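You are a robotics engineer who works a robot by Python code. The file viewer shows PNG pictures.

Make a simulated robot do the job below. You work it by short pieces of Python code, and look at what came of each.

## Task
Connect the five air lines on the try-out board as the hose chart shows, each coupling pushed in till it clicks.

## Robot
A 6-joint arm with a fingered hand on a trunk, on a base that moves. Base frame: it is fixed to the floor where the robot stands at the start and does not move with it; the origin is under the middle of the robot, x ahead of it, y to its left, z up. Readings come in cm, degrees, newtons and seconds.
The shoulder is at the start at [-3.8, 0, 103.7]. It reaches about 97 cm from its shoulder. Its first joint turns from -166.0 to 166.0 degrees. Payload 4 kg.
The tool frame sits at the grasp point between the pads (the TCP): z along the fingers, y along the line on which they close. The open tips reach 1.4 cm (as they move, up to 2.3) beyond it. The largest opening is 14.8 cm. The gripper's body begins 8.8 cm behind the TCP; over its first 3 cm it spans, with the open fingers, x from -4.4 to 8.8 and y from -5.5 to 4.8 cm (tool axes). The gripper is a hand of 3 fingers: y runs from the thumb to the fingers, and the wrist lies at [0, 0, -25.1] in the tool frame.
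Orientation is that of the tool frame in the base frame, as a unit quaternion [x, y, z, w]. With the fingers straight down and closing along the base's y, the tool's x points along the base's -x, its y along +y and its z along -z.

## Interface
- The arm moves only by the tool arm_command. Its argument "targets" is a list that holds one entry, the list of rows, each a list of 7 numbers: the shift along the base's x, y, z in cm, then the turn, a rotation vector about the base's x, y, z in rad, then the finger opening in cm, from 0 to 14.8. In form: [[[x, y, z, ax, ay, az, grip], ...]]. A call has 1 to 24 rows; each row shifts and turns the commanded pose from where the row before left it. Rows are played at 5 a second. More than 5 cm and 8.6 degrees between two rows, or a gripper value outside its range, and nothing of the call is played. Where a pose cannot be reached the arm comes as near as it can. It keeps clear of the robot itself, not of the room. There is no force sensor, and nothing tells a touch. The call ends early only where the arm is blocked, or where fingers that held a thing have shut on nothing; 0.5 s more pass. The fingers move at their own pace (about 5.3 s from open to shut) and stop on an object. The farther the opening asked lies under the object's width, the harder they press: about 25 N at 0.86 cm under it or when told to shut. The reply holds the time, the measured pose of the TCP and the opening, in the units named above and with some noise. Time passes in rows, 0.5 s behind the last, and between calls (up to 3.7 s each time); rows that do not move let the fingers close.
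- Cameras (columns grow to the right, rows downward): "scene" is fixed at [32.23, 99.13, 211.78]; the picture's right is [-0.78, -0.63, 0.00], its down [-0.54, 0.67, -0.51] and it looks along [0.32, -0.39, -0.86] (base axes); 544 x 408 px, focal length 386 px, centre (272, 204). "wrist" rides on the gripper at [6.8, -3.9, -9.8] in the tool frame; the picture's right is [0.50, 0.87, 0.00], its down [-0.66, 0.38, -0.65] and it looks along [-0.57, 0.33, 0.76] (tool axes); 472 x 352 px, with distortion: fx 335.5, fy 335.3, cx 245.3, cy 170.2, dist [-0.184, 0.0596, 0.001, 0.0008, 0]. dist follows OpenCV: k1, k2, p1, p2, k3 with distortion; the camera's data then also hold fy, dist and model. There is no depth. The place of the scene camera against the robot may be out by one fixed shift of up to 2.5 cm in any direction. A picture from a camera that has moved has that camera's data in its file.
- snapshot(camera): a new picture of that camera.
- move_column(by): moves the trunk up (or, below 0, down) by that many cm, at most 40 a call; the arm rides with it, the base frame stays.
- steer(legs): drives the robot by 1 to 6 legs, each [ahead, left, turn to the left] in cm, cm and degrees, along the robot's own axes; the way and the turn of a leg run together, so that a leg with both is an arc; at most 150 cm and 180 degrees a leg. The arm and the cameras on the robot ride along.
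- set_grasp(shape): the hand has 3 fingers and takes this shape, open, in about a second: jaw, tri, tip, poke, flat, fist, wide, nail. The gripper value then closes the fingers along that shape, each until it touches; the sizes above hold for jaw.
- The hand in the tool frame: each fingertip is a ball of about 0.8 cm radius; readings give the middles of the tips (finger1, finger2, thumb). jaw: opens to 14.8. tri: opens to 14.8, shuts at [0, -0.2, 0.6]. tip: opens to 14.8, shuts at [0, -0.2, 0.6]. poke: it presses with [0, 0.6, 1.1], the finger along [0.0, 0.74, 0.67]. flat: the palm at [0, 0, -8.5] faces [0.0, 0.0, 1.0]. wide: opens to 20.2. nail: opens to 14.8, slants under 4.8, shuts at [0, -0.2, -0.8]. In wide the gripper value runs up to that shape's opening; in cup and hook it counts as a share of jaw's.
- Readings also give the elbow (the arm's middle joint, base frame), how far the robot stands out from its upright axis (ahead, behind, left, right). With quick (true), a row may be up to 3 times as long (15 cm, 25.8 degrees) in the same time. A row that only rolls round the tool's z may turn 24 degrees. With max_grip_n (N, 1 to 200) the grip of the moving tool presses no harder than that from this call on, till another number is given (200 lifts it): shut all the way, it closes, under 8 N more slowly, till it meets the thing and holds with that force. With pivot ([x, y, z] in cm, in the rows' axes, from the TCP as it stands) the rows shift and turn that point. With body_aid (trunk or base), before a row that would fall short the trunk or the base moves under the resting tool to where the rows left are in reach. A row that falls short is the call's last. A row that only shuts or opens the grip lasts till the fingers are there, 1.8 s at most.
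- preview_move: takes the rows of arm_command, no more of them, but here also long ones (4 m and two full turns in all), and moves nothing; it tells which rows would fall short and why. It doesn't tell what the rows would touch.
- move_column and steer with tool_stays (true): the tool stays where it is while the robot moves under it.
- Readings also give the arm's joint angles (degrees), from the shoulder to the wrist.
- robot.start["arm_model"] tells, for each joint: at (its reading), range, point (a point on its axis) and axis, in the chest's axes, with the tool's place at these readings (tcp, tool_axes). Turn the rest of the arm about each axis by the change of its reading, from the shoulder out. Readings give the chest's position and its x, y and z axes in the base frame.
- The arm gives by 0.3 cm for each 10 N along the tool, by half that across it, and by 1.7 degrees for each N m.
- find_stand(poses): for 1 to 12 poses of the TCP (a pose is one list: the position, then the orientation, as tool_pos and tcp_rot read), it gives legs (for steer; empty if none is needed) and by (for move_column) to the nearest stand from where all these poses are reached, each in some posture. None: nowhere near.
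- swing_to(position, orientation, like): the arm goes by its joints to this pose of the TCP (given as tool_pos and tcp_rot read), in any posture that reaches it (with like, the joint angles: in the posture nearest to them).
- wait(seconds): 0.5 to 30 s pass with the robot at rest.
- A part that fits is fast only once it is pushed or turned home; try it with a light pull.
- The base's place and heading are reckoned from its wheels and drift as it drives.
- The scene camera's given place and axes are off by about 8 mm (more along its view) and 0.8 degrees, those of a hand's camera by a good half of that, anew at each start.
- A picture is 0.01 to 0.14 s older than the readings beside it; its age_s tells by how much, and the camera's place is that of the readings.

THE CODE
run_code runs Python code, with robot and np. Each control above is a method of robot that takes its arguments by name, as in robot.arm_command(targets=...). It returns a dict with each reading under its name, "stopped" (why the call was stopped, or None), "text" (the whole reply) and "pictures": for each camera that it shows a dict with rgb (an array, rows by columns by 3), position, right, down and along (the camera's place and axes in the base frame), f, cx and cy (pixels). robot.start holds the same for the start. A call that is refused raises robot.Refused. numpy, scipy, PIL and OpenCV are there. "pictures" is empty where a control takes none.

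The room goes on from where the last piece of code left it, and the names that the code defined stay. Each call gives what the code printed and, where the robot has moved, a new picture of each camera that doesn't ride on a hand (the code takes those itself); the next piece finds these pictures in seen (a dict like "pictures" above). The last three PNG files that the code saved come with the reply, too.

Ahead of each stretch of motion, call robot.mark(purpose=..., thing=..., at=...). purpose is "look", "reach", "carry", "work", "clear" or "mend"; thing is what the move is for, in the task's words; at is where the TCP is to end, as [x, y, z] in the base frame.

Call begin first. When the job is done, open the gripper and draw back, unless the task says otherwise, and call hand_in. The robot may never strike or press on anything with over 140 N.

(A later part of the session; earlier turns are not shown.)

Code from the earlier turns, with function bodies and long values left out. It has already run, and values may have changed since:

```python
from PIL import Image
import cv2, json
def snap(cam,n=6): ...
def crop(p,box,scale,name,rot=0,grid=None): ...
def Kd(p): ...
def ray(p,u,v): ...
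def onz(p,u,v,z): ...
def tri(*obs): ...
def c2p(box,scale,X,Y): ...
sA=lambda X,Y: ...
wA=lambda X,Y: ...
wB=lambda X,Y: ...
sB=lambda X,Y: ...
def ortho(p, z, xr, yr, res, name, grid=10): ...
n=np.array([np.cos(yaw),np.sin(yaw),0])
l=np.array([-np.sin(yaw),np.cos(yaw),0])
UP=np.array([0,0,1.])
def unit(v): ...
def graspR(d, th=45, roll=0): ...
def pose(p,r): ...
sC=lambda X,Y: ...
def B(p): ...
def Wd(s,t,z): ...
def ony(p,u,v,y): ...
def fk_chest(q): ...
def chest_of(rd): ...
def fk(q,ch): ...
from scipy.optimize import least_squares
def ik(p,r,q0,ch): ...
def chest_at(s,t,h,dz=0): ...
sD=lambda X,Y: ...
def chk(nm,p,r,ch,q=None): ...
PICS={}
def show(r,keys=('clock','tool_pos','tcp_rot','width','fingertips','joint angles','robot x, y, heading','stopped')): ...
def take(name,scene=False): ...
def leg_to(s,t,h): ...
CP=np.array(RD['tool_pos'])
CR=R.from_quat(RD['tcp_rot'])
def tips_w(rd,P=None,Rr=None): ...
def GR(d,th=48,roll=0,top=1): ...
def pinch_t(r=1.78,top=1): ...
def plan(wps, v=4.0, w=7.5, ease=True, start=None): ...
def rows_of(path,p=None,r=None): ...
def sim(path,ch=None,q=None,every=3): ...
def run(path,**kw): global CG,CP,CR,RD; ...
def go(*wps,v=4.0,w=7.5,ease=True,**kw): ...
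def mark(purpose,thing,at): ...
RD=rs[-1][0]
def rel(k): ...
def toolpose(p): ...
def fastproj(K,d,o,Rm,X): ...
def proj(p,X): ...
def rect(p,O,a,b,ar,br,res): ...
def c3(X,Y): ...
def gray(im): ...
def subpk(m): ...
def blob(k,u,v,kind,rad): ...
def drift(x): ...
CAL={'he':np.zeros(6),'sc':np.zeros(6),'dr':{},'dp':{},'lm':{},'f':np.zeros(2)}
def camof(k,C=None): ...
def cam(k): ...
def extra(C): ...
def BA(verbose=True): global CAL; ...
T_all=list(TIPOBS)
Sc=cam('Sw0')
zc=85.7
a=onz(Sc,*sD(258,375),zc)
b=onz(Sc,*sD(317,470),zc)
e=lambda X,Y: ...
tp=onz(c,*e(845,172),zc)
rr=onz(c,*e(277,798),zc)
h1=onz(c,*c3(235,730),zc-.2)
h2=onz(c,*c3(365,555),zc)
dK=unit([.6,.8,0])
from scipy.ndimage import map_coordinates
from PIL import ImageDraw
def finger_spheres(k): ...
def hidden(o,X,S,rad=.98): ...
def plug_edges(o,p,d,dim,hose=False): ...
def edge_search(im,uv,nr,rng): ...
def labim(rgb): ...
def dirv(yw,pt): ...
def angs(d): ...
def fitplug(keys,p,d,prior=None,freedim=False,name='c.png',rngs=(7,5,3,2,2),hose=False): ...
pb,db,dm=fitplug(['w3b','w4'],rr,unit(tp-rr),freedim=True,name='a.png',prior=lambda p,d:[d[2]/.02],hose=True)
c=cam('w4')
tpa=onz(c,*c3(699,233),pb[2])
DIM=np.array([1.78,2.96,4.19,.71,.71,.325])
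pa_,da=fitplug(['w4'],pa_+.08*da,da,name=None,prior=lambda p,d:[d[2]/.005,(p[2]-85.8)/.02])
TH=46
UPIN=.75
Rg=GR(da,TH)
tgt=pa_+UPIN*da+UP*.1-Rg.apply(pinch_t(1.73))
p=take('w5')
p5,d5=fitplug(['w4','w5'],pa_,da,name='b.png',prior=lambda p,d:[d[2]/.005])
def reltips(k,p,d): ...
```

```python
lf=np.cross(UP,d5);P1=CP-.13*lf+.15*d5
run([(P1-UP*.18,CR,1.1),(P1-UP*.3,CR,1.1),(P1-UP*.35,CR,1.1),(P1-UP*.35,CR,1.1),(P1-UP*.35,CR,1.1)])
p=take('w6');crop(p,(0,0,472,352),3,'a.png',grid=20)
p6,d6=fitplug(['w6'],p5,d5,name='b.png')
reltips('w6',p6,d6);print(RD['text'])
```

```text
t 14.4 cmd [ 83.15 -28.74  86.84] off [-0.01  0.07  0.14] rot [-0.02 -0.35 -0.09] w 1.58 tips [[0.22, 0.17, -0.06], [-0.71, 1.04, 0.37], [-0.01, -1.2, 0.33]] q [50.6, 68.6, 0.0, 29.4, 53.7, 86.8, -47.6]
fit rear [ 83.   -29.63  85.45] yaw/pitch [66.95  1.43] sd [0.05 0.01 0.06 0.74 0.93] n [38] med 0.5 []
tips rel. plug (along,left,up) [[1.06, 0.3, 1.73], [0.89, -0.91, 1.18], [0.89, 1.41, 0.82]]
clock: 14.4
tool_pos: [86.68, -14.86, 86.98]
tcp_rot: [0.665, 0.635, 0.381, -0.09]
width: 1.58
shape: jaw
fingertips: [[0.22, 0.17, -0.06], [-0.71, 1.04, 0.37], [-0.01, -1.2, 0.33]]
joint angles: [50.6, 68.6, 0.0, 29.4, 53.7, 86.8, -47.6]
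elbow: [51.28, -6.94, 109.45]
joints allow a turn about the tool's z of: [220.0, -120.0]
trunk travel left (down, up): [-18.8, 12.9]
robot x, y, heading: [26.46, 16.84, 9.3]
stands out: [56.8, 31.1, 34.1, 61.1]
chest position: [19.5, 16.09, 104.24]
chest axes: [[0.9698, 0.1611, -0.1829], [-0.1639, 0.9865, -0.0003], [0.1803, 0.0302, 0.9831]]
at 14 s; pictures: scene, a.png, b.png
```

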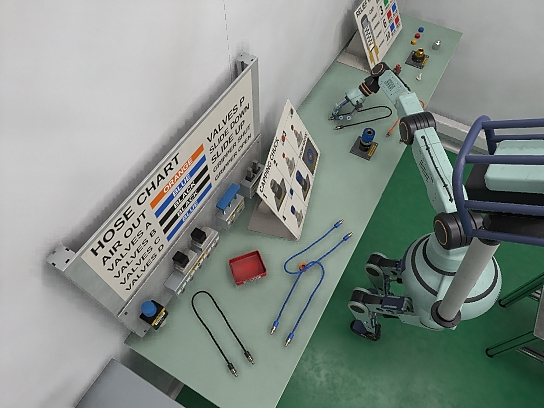

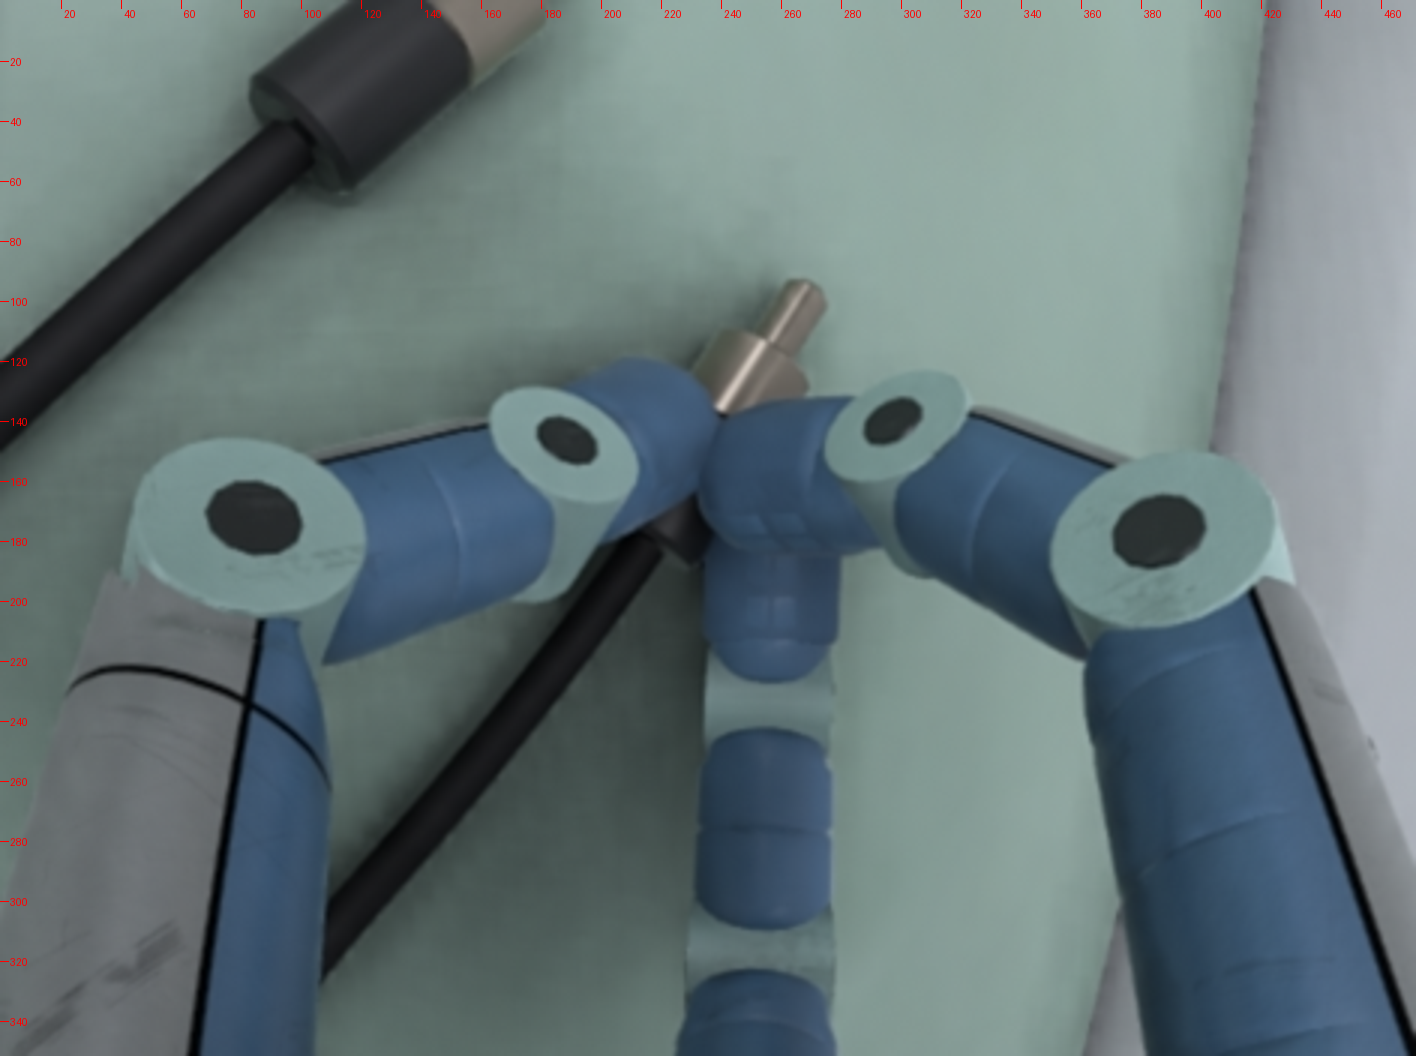

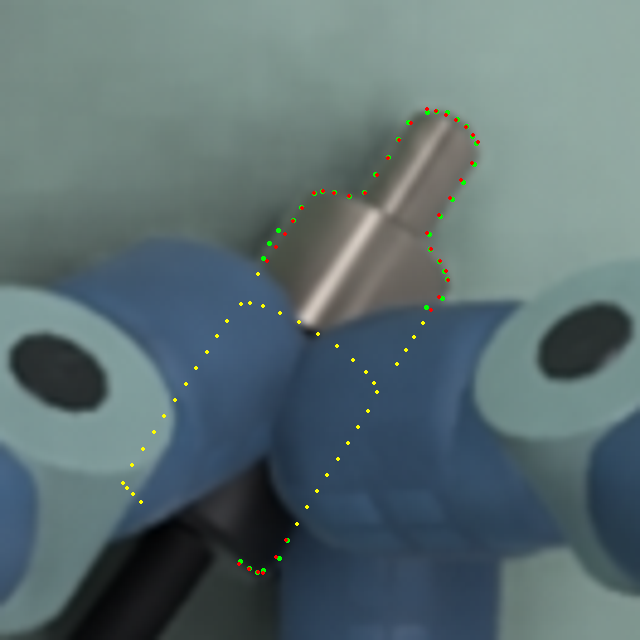

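```python
mark('mend','black air line',CP)
run([(CP+UP*.15,CR,3.0),(CP+UP*.4,CR,3.0),(CP+UP*.5,CR,3.0),(CP+UP*.5,CR,3.0)],max_grip_n=5)
p=take('w7');crop(p,(0,0,472,352),3,'a.png',grid=20)
p7,d7=fitplug(['w7'],p6+UP*.24+lf*.15,d6,name='b.png',prior=lambda p,d:[d[2]/.005])
reltips('w7',p7,d7)
```

```text
t 15.5 cmd [ 83.15 -28.74  87.34] off [-0.   -0.06 -0.16] rot [-0.1  -0.08 -0.03] w 3.01 tips [[1.95, 1.14, 0.56], [-1.96, 1.08, 0.68], [-0.03, -2.29, 0.61]] q [50.5, 68.8, 0.0, 28.4, 53.5, 87.3, -46.8]
fit rear [ 82.64 -29.5   85.54] yaw/pitch [61.84  0.19] sd [0.03 0.01 0.04 0.29 0.31] n [71] med 0.49 []
tips rel. plug (along,left,up) [[2.95, -0.12, 2.87], [0.51, -1.84, 0.34], [0.76, 2.04, 0.38]]
at 16 s; pictures: scene, a.png, b.png
```

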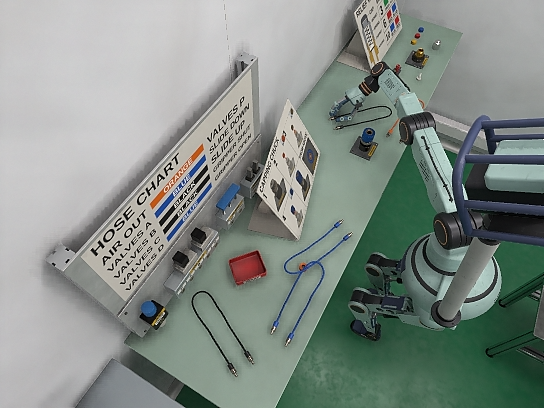

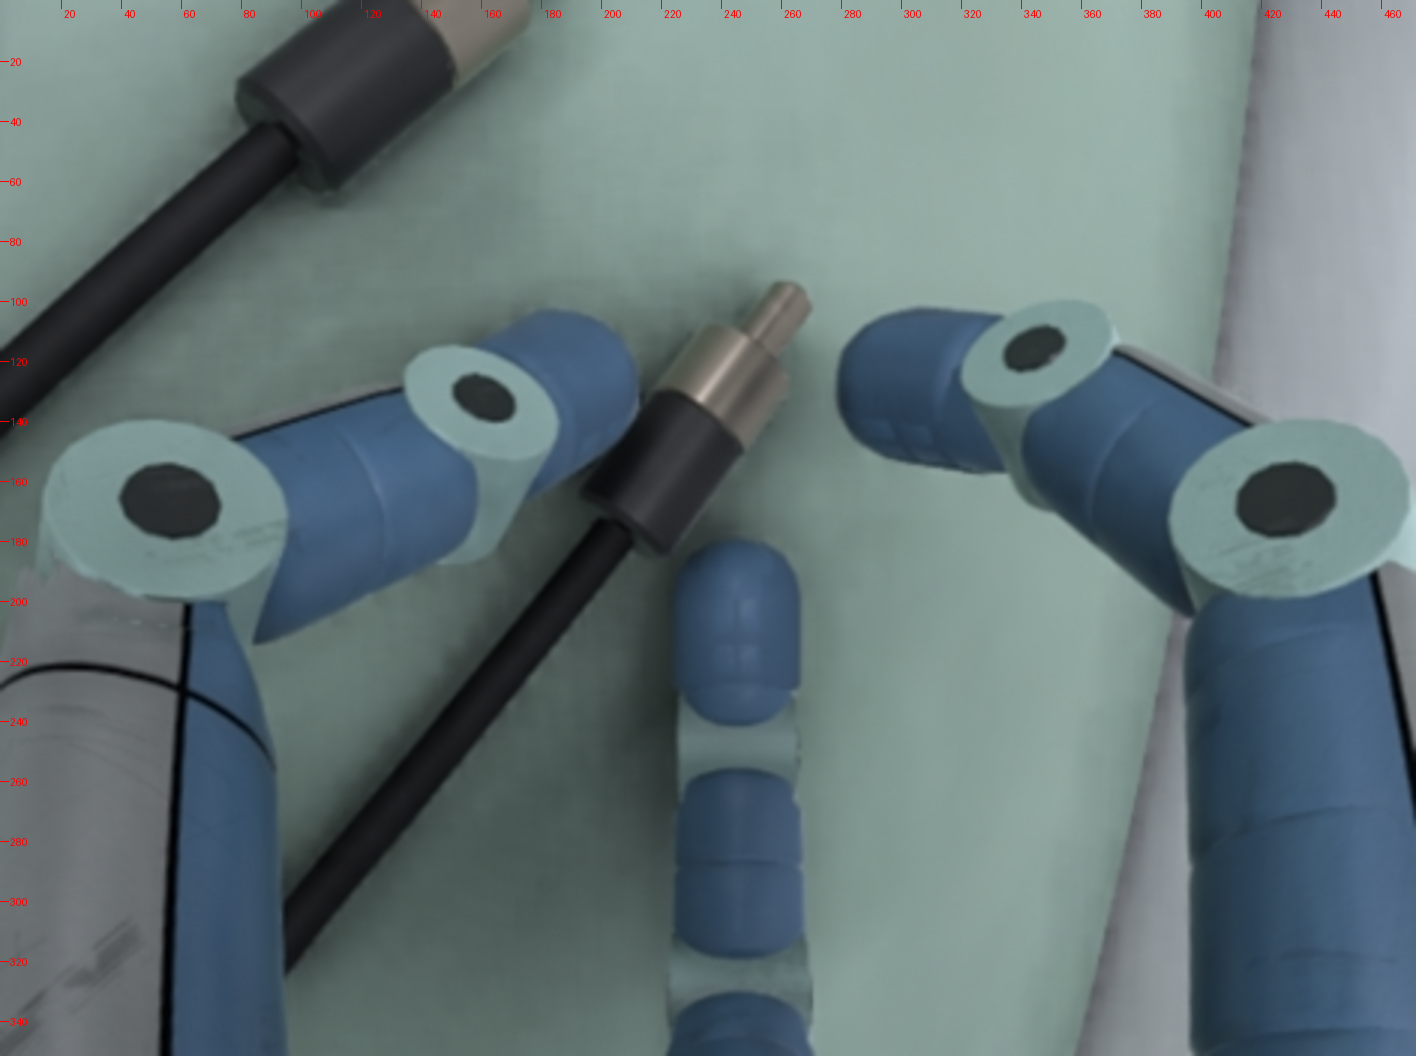

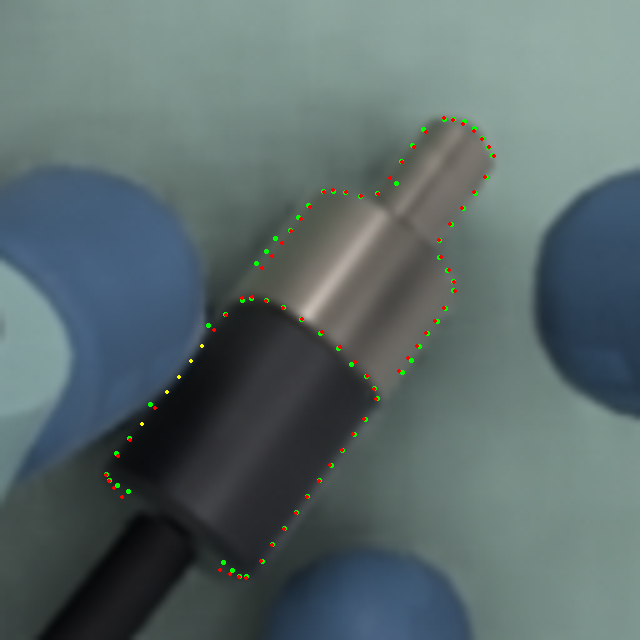

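```python
p7,d7=fitplug(['w7'],p7,d7,name=None,prior=lambda p,d:[d[2]/.005,(p[2]-85.62)/.02]);d7[2]=0;d7=unit(d7)
TH=55;Rg=GR(d7,TH);tgt=p7+1.0*d7+UP*.2-Rg.apply(pinch_t(1.73))
go((tgt+UP*.3,Rg,3.0),(tgt,Rg,3.0),v=.3,w=6)
p=take('w8');crop(p,(0,0,472,352),3,'a.png',grid=20)
p8,d8=fitplug(['w8'],p7,d7,name=None,prior=lambda p,d:[d[2]/.005]);reltips('w8',p8,d8)
for k in('w5','w7','w8'):
    print(k,[np.round(blob(k,*c3(*a),'dark',10),1) for a in((486,398),(1034,348))])
    fitplug([k],pb,db,name=None,prior=lambda p,d:[d[2]/.002,(angs(d)[0]-57.4)/.1,(B(p)[0]-77.95)/.005],hose=True)
```

```text
fit rear [ 82.59 -29.5   85.61] yaw/pitch [61.76  0.  ] sd [0.02 0.01 0.02 0.25 0.24] n [70] med 0.57 []
t 16.9 cmd [ 83.2  -28.7   86.86] off [-0.16  0.27  0.26] rot [-3.74  3.07 -2.36] w 3.06 tips [[2.04, 1.2, 0.67], [-1.96, 1.08, 0.68], [-0.06, -2.17, 0.47]] q [51.3, 79.4, 0.0, 8.7, 57.4, 95.9, -41.0]
fit rear [ 82.39 -29.46  85.8 ] yaw/pitch [61.16 -0.91] sd [0.03 0.01 0.04 0.3  0.43] n [75] med 0.47 []
tips rel. plug (along,left,up) [[3.13, 0.06, 2.78], [0.87, -1.77, 0.03], [0.83, 2.0, 0.19]]
w5 [array([162.9, 132.9]), array([343.8, 115.1])]
fit rear [ 77.87 -25.43  85.83] yaw/pitch [57.39  0.  ] sd [0.01 0.01 0.04 0.09 0.11] n [53] med 0.51 []
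w7 [array([161.1, 132.3]), array([343.9, 115.8])]
fit rear [ 77.88 -25.41  85.84] yaw/pitch [57.33  0.  ] sd [0.01 0.02 0.04 0.11 0.11] n [49] med 0.52 []
w8 [array([161.8, 133.2]), array([344.2, 115.8])]
fit rear [ 77.85 -25.37  85.81] yaw/pitch [57.36 -0.01] sd [0.01 0.02 0.04 0.09 0.11] n [54] med 0.53 []
at 17 s; pictures: scene, a.png
```

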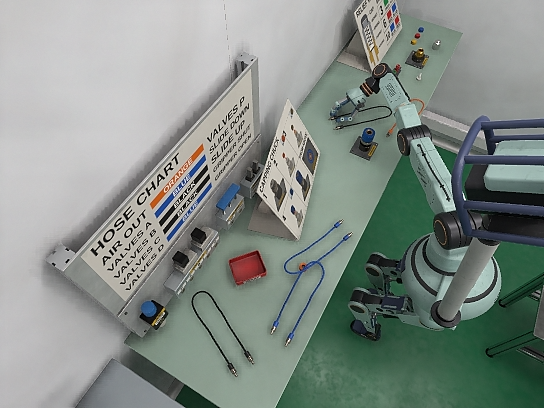

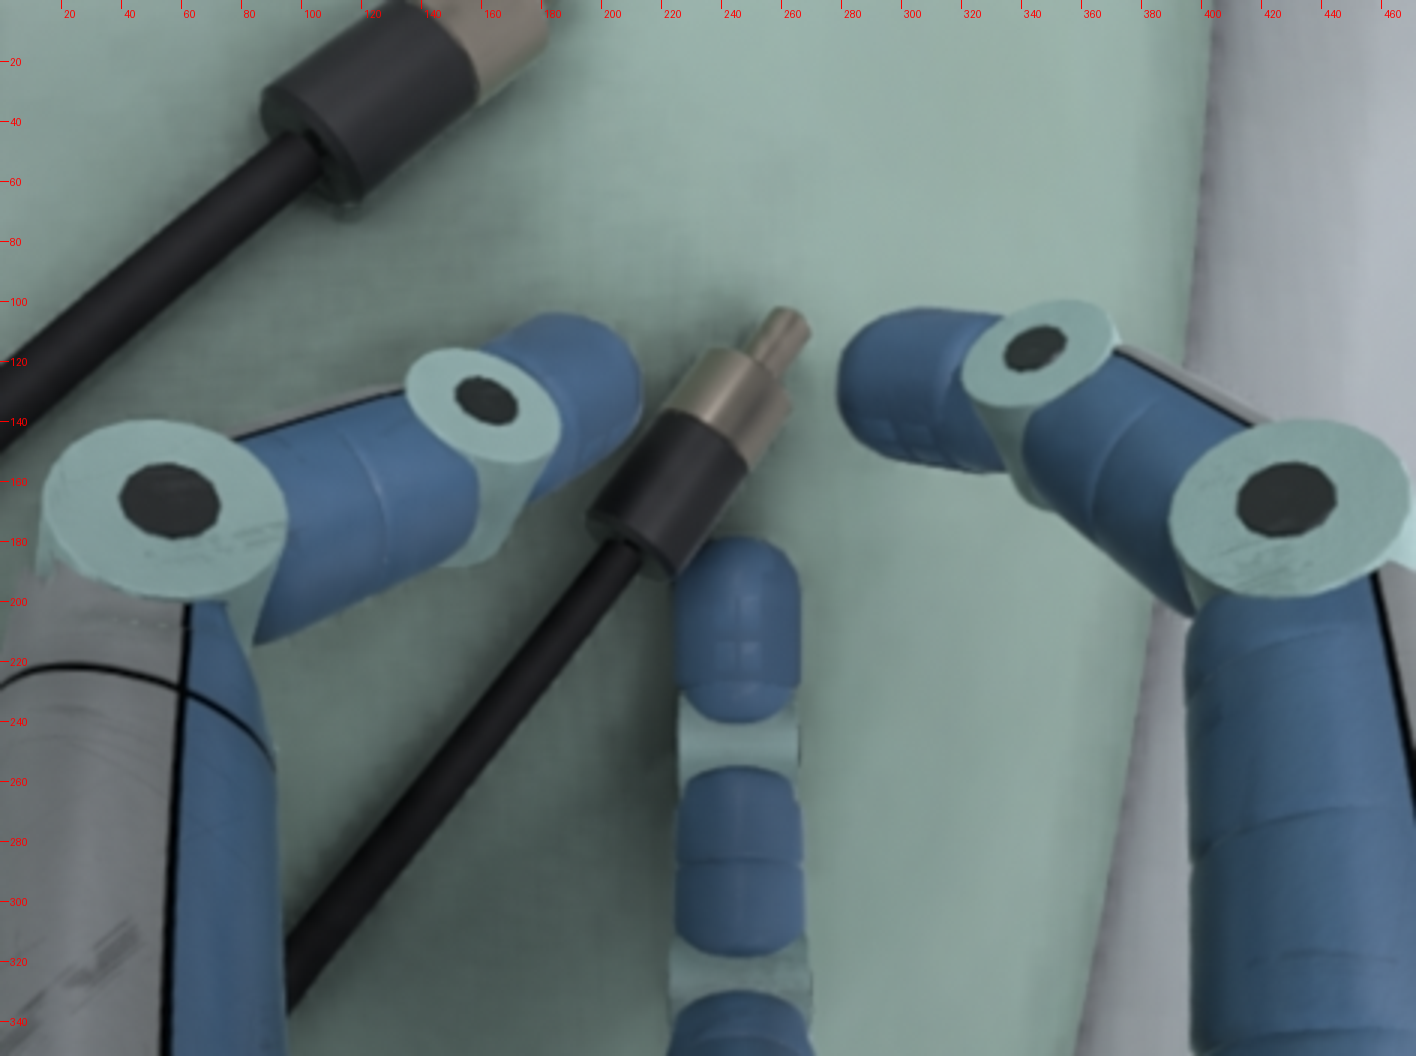

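```python
print(RD['text'])
def sync(k=None):
    global CP,CR
    CP,CR=toolpose(PICS[k] if k else {'rd':RD})
sync('w8');print(B(CP),np.degrees(np.arccos(-CR.apply([0,0,1])[2])))
for th in(48,49,50,55):
    Rg=GR(dirv(61.3,0),th);tgt=p8+1.0*d8;tgt[2]=85.85;tgt=tgt-Rg.apply(pinch_t(1.73));pa=plan([(tgt,Rg,3.0)]);sim(pa);print(th,robot.preview_move(targets=[rows_of(pa)])['text'])
```

```text
clock: 16.9
tool_pos: [86.54, -14.64, 87.12]
tcp_rot: [0.644, 0.637, 0.41, -0.108]
width: 3.06
shape: jaw
fingertips: [[2.04, 1.2, 0.67], [-1.96, 1.08, 0.68], [-0.06, -2.17, 0.47]]
joint angles: [51.3, 79.4, 0.0, 8.7, 57.4, 95.9, -41.0]
elbow: [50.2, -8.11, 102.15]
out of reach, approached as far as the arm can: row 3 (row 3: the arm is stretched; short by 0.2 cm and 4.0 degrees)
joints allow a turn about the tool's z of: [210.0, -130.0]
trunk travel left (down, up): [-18.8, 12.9]
robot x, y, heading: [26.46, 16.84, 9.3]
stands out: [57.1, 31.1, 34.0, 62.6]
chest position: [19.52, 16.05, 104.12]
chest axes: [[0.9696, 0.1612, -0.1839], [-0.164, 0.9865, 0.0], [0.1814, 0.0302, 0.9829]]
[ 82.99 -28.47  87.14] 50.19406250375721
0 tcp [ 83. -29.  87.] q [ 51.  77.  12.  55.  95. -43.] wr [ 71. -43. 104.] el [ 49. -16. 104.]  ERR 0.4
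48 every row is in reach
fingertips at the last pose, as now bent (base frame): [[87.6, -13.1, 88.3], [88.1, -16.1, 85.7], [84.8, -14.3, 85.8]]
0 tcp [ 83. -29.  87.] q [ 51.  78.  12.  56.  95. -44.] wr [ 71. -43. 103.] el [ 49. -16. 103.]  ERR 0.5
49 every row is in reach
fingertips at the last pose, as now bent (base frame): [[87.6, -13.1, 88.3], [88.2, -16.1, 85.7], [84.8, -14.3, 85.8]]
0 tcp [ 83. -29.  87.] q [ 51.  78.  12.  57.  95. -44.] wr [ 71. -43. 103.] el [ 49. -16. 103.]  ERR 0.5
50 every row is in reach
fingertips at the last pose, as now bent (base frame): [[87.5, -13.2, 88.4], [88.2, -16.1, 85.7], [84.8, -14.3, 85.8]]
0 tcp [ 83. -29.  87.] q [ 52.  79.  12.  62.  96. -45.] wr [ 70. -44. 101.] el [ 48. -17. 102.]  ERR 0.8
55 would fall short: row 1 (row 1: the arm is stretched; short by 0.3 cm and 5.0 degrees; no clear posture reaches the last pose from here; it does with the base 0.0 cm ahead and -10.0 to the left; it does with the tool turned by [-7.0, -5.0, -12.0] degrees about the base axes; with body_aid the robot looks for a place from which the rows are in reach)
fingertips at the last pose, as now bent (base frame): [[87.4, -13.4, 88.5], [88.2, -16.1, 85.7], [84.8, -14.2, 85.8]]
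at 17 s; pictures: scene
```

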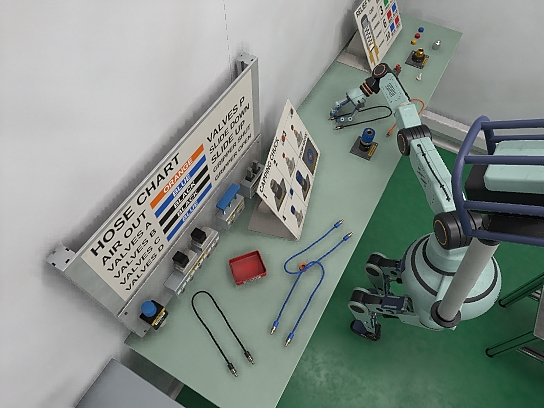

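```python
Rg=GR(dirv(61.3,0),48);tgt=p8+1.1*d8;tgt[2]=85.85;tgt=tgt-Rg.apply(pinch_t(1.73))
run([(tgt+UP*.15,Rg,1.3),(tgt,Rg,1.3),(tgt,Rg,1.3),(tgt,Rg,1.3),(tgt,Rg,1.3),(tgt,Rg,1.3)],max_grip_n=5)
p=take('w9');crop(p,(0,0,472,352),3,'a.png',grid=20)
p9,d9=fitplug(['w9'],p8,d8,name='b.png',prior=lambda p,d:[d[2]/.02,(p[2]-85.8)/.05]);reltips('w9',p9,d9)
```

```text
t 18.5 cmd [ 83.15 -28.49  86.89] off [-0.1  -0.08  0.11] rot [ 1.06 -1.13 -1.22] w 1.51 tips [[0.82, 0.48, 0.34], [-1.32, 0.84, 0.52], [0.0, -1.52, 0.54]] q [51.1, 78.4, 0.0, 11.1, 56.6, 95.0, -42.7]
fit rear [ 82.52 -29.53  85.84] yaw/pitch [61.25 -1.04] sd [0.05 0.01 0.05 0.39 0.45] n [40] med 0.55 []
tips rel. plug (along,left,up) [[1.92, 0.11, 1.65], [0.97, -1.26, 0.24], [1.02, 1.45, 0.19]]
at 18 s; pictures: scene, a.png, b.png
```

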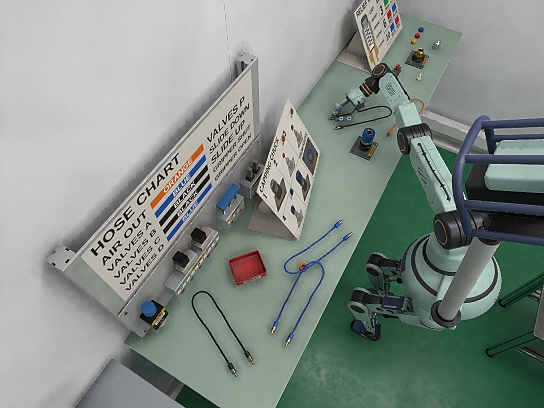

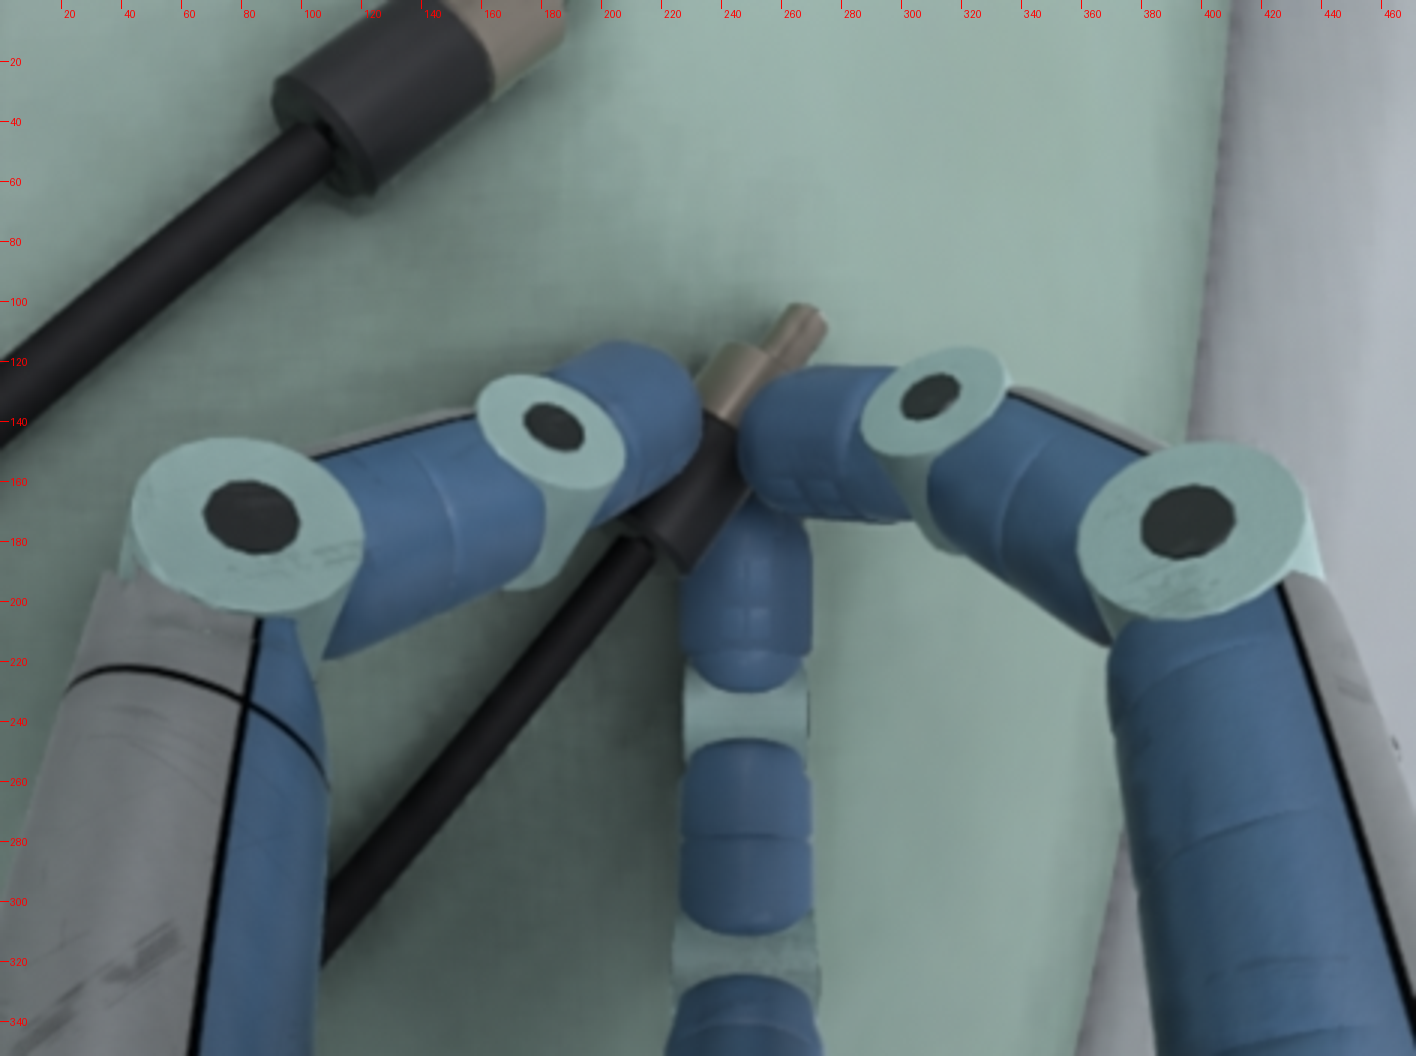

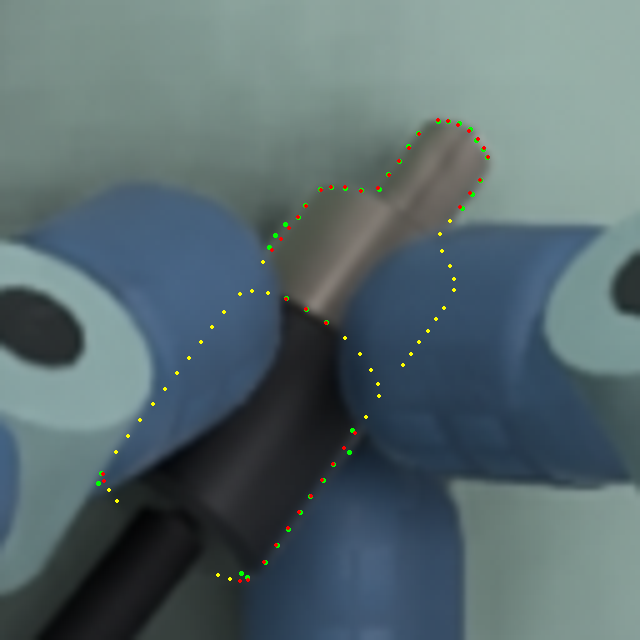

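```python
print([s for s in RD['text'].split('\n') if 'reach' in s])
sync('w9')
def inhand(k,p,d): c=cam(k);return c['Rt'].inv().apply(p-c['P']),c['Rt'].inv().apply(d)
def inworld(k,h): c=cam(k);return c['P']+c['Rt'].apply(h[0]),c['Rt'].apply(h[1])
def fitheld(k,h,name='b.png',rngs=(7,5,3,2,2),sg=.06):
    c=cam(k);T=c['P']+c['Rt'].apply(PICS[k]['rd']['fingertips'])
    def pr(p,d):
        D=[np.linalg.norm(np.cross(t-p,d)) for t in T];return [(D[1]-D[2])/2/sg]
    p,d=fitplug([k],*inworld(k,h),prior=pr,name=name,rngs=rngs);reltips(k,p,d);h=inhand(k,p,d)
    print('in hand',h[0],h[1],'tip',h[0]+DIM[2]*h[1],'lean %.1f side %.1f'%(np.degrees(np.arcsin(h[1][2])),np.degrees(np.arcsin(h[1]@[.5,-.866,0]))));return h
H=fitheld('w9',inhand('w9',p9,d9))
mark('carry','black air line',Wd(88,56,95))
go((CP+UP*1.0-n*.3+l*.3,None,None),(CP+UP*2.5-n*1+l*1.5,None,None),v=.8)
p=take('w10');crop(p,(0,0,472,352),3,'a.png',grid=20)
H=fitheld('w10',H)
```

```text
[]
fit rear [ 82.3  -29.52  86.09] yaw/pitch [60.14 -2.36] sd [0.06 0.01 0.06 0.42 0.5 ] n [40] med 0.44 []
tips rel. plug (along,left,up) [[2.02, -0.03, 1.44], [1.13, -1.41, 0.02], [1.13, 1.29, -0.03]]
in hand [-1.23 -0.74 -0.36] [0.54 0.31 0.79] tip [1.01 0.55 2.93] lean 51.9 side 0.1
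t 20.0 cmd [ 82.08 -27.1   89.44] off [0.02 0.07 0.11] rot [ 0.07 -0.08  0.01] w 1.51 tips [[0.82, 0.48, 0.34], [-1.32, 0.84, 0.52], [0.0, -1.52, 0.54]] q [51.3, 63.5, 0.0, 37.8, 56.4, 88.6, -52.7]
fit rear [ 81.4  -27.94  88.47] yaw/pitch [60.95  0.68] sd [0.04 0.01 0.05 0.39 0.47] n [44] med 0.41 []
tips rel. plug (along,left,up) [[2.02, 0.04, 1.53], [1.03, -1.33, 0.15], [1.07, 1.37, 0.1]]
in hand [-1.36 -0.7  -0.18] [0.58 0.31 0.75] tip [1.06 0.62 2.98] lean 48.9 side 0.9
at 20 s; pictures: scene, a.png, b.png
```

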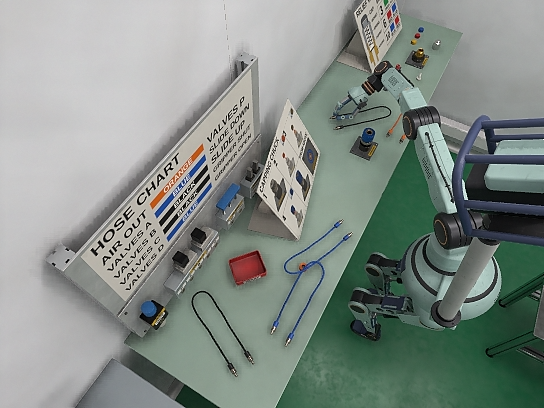

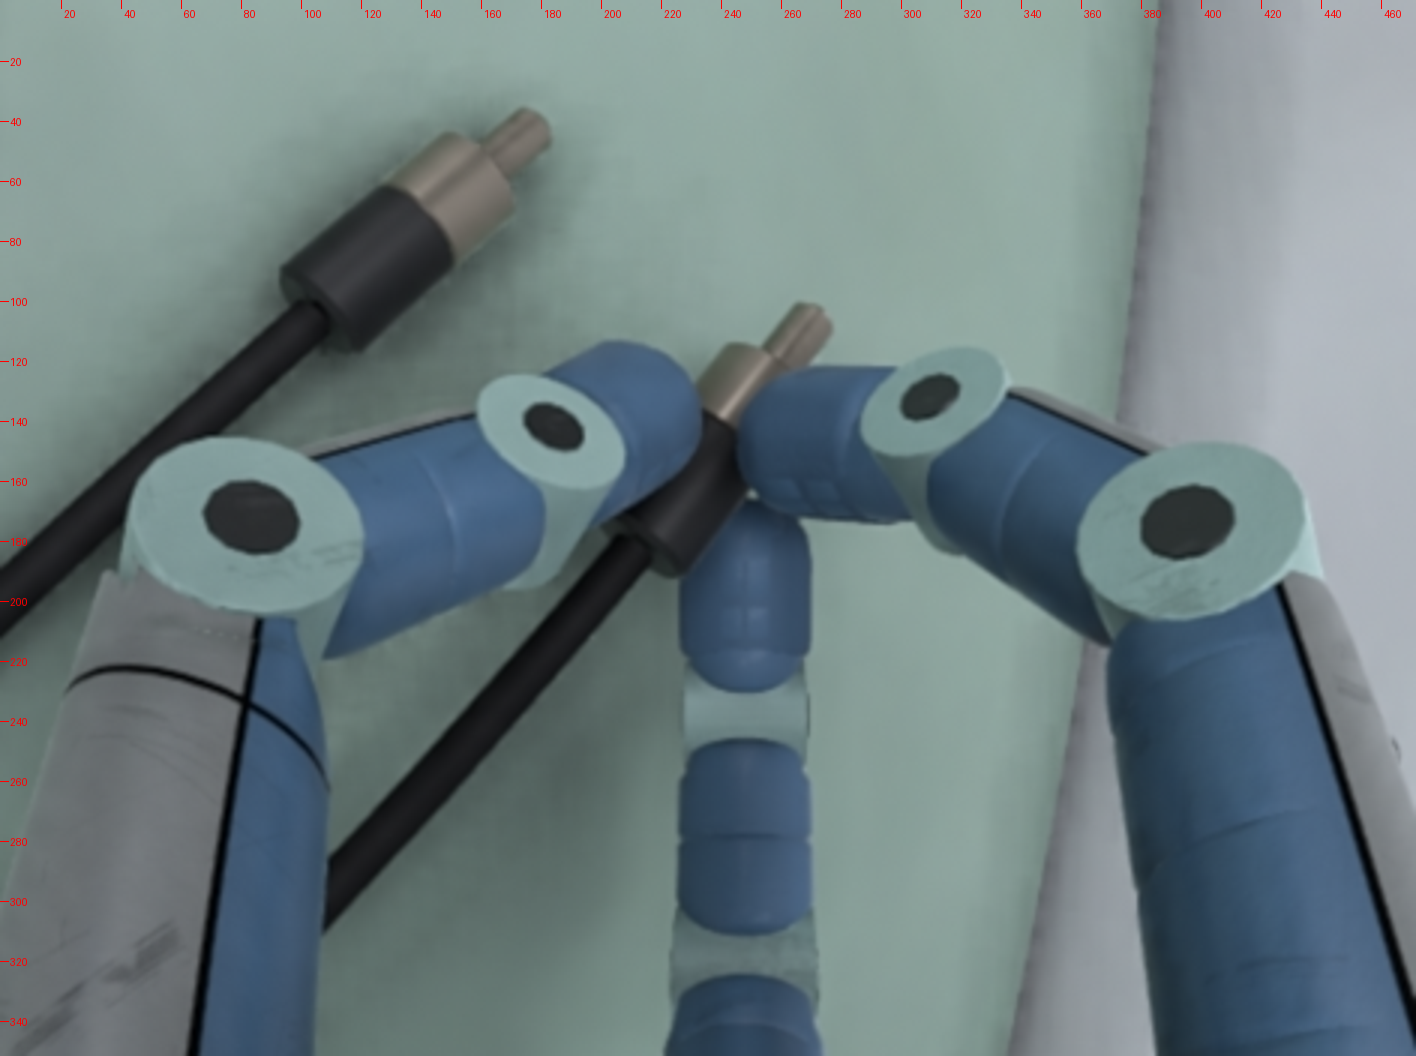

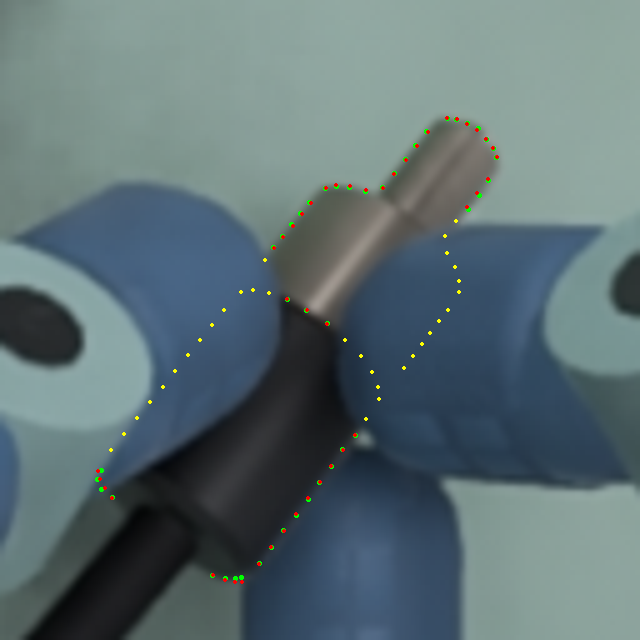

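```python
ZT=85.1
def plan_view(k,name,z=None,sr=(45,105),tr=(-60,95),res=10):
    c=cam(k);im,_=rect(c,Wd(0,0,ZT+.4 if z is None else z),-l,-n,(-tr[1],-tr[0]),(-sr[1],-sr[0]),res);I=Image.fromarray(im);dr=ImageDraw.Draw(I,'RGBA')
    for g in range(-100,150,10):
        r=(sr[1]-g)*res;dr.line([(0,r),(im.shape[1],r)],fill=(255,255,0,60));dr.text((2,r),'s%g'%g,fill=(255,0,0))
        r=(tr[1]-g)*res;dr.line([(r,0),(r,im.shape[0])],fill=(255,255,0,60));dr.text((r+2,2),'t%g'%g,fill=(255,0,0))
    I.save(name)
plan_view('Sw0','c.png')
def bd(yw,pt=0): return dirv(yw+9.3,pt)
pa=plan([(Wd(80,-26,100),GR(bd(42,12),48),None),(Wd(76,-20,118),GR(bd(20,30),48),None)],v=3);sim(pa)
run(pa)
p=take('w11',True);crop(p,(0,0,472,352),2,'a.png',grid=20)
H=fitheld('w11',H,name=None)
crop(PICS['Sw11'],(280,20,460,200),6,'b.png',grid=10)
```

```text
2 tcp [ 81. -27.  96.] q [ 54.  54.  51.  63.  88. -54.] wr [ 66. -41. 110.] el [ 47. -14. 119.]  
5 tcp [ 79. -25. 104.] q [ 57.  41.  69.  73.  85. -56.] wr [ 61. -39. 115.] el [ 44. -10. 126.]  
8 tcp [ 77. -23. 112.] q [ 59.  27.  86.  84.  82. -58.] wr [ 56. -33. 120.] el [ 41.  -5. 133.]  
11 tcp [ 76. -20. 118.] q [ 60.  17.  97.  92.  79. -57.] wr [ 53. -28. 123.] el [ 38.   0. 137.]  
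t 22.8 cmd [ 76. -20. 118.] off [-0.14  0.14  0.21] rot [0.28 0.17 0.49] w 1.5 tips [[0.82, 0.48, 0.34], [-1.24, 0.84, 0.51], [-0.01, -1.43, 0.59]] q [59.9, 16.6, 0.0, 97.0, 92.3, 79.7, -56.9]
fit rear [ 75.58 -20.09 116.56] yaw/pitch [29.   34.08] sd [0.06 0.01 0.03 0.51 0.56] n [40] med 0.51 []
tips rel. plug (along,left,up) [[2.14, 0.04, 1.49], [1.11, -1.29, 0.24], [1.1, 1.29, 0.16]]
in hand [-1.43 -0.77 -0.07] [0.62 0.37 0.69] tip [1.17 0.77 2.83] lean 43.9 side -0.4
at 24 s; pictures: scene, c.png, a.png, b.png
```

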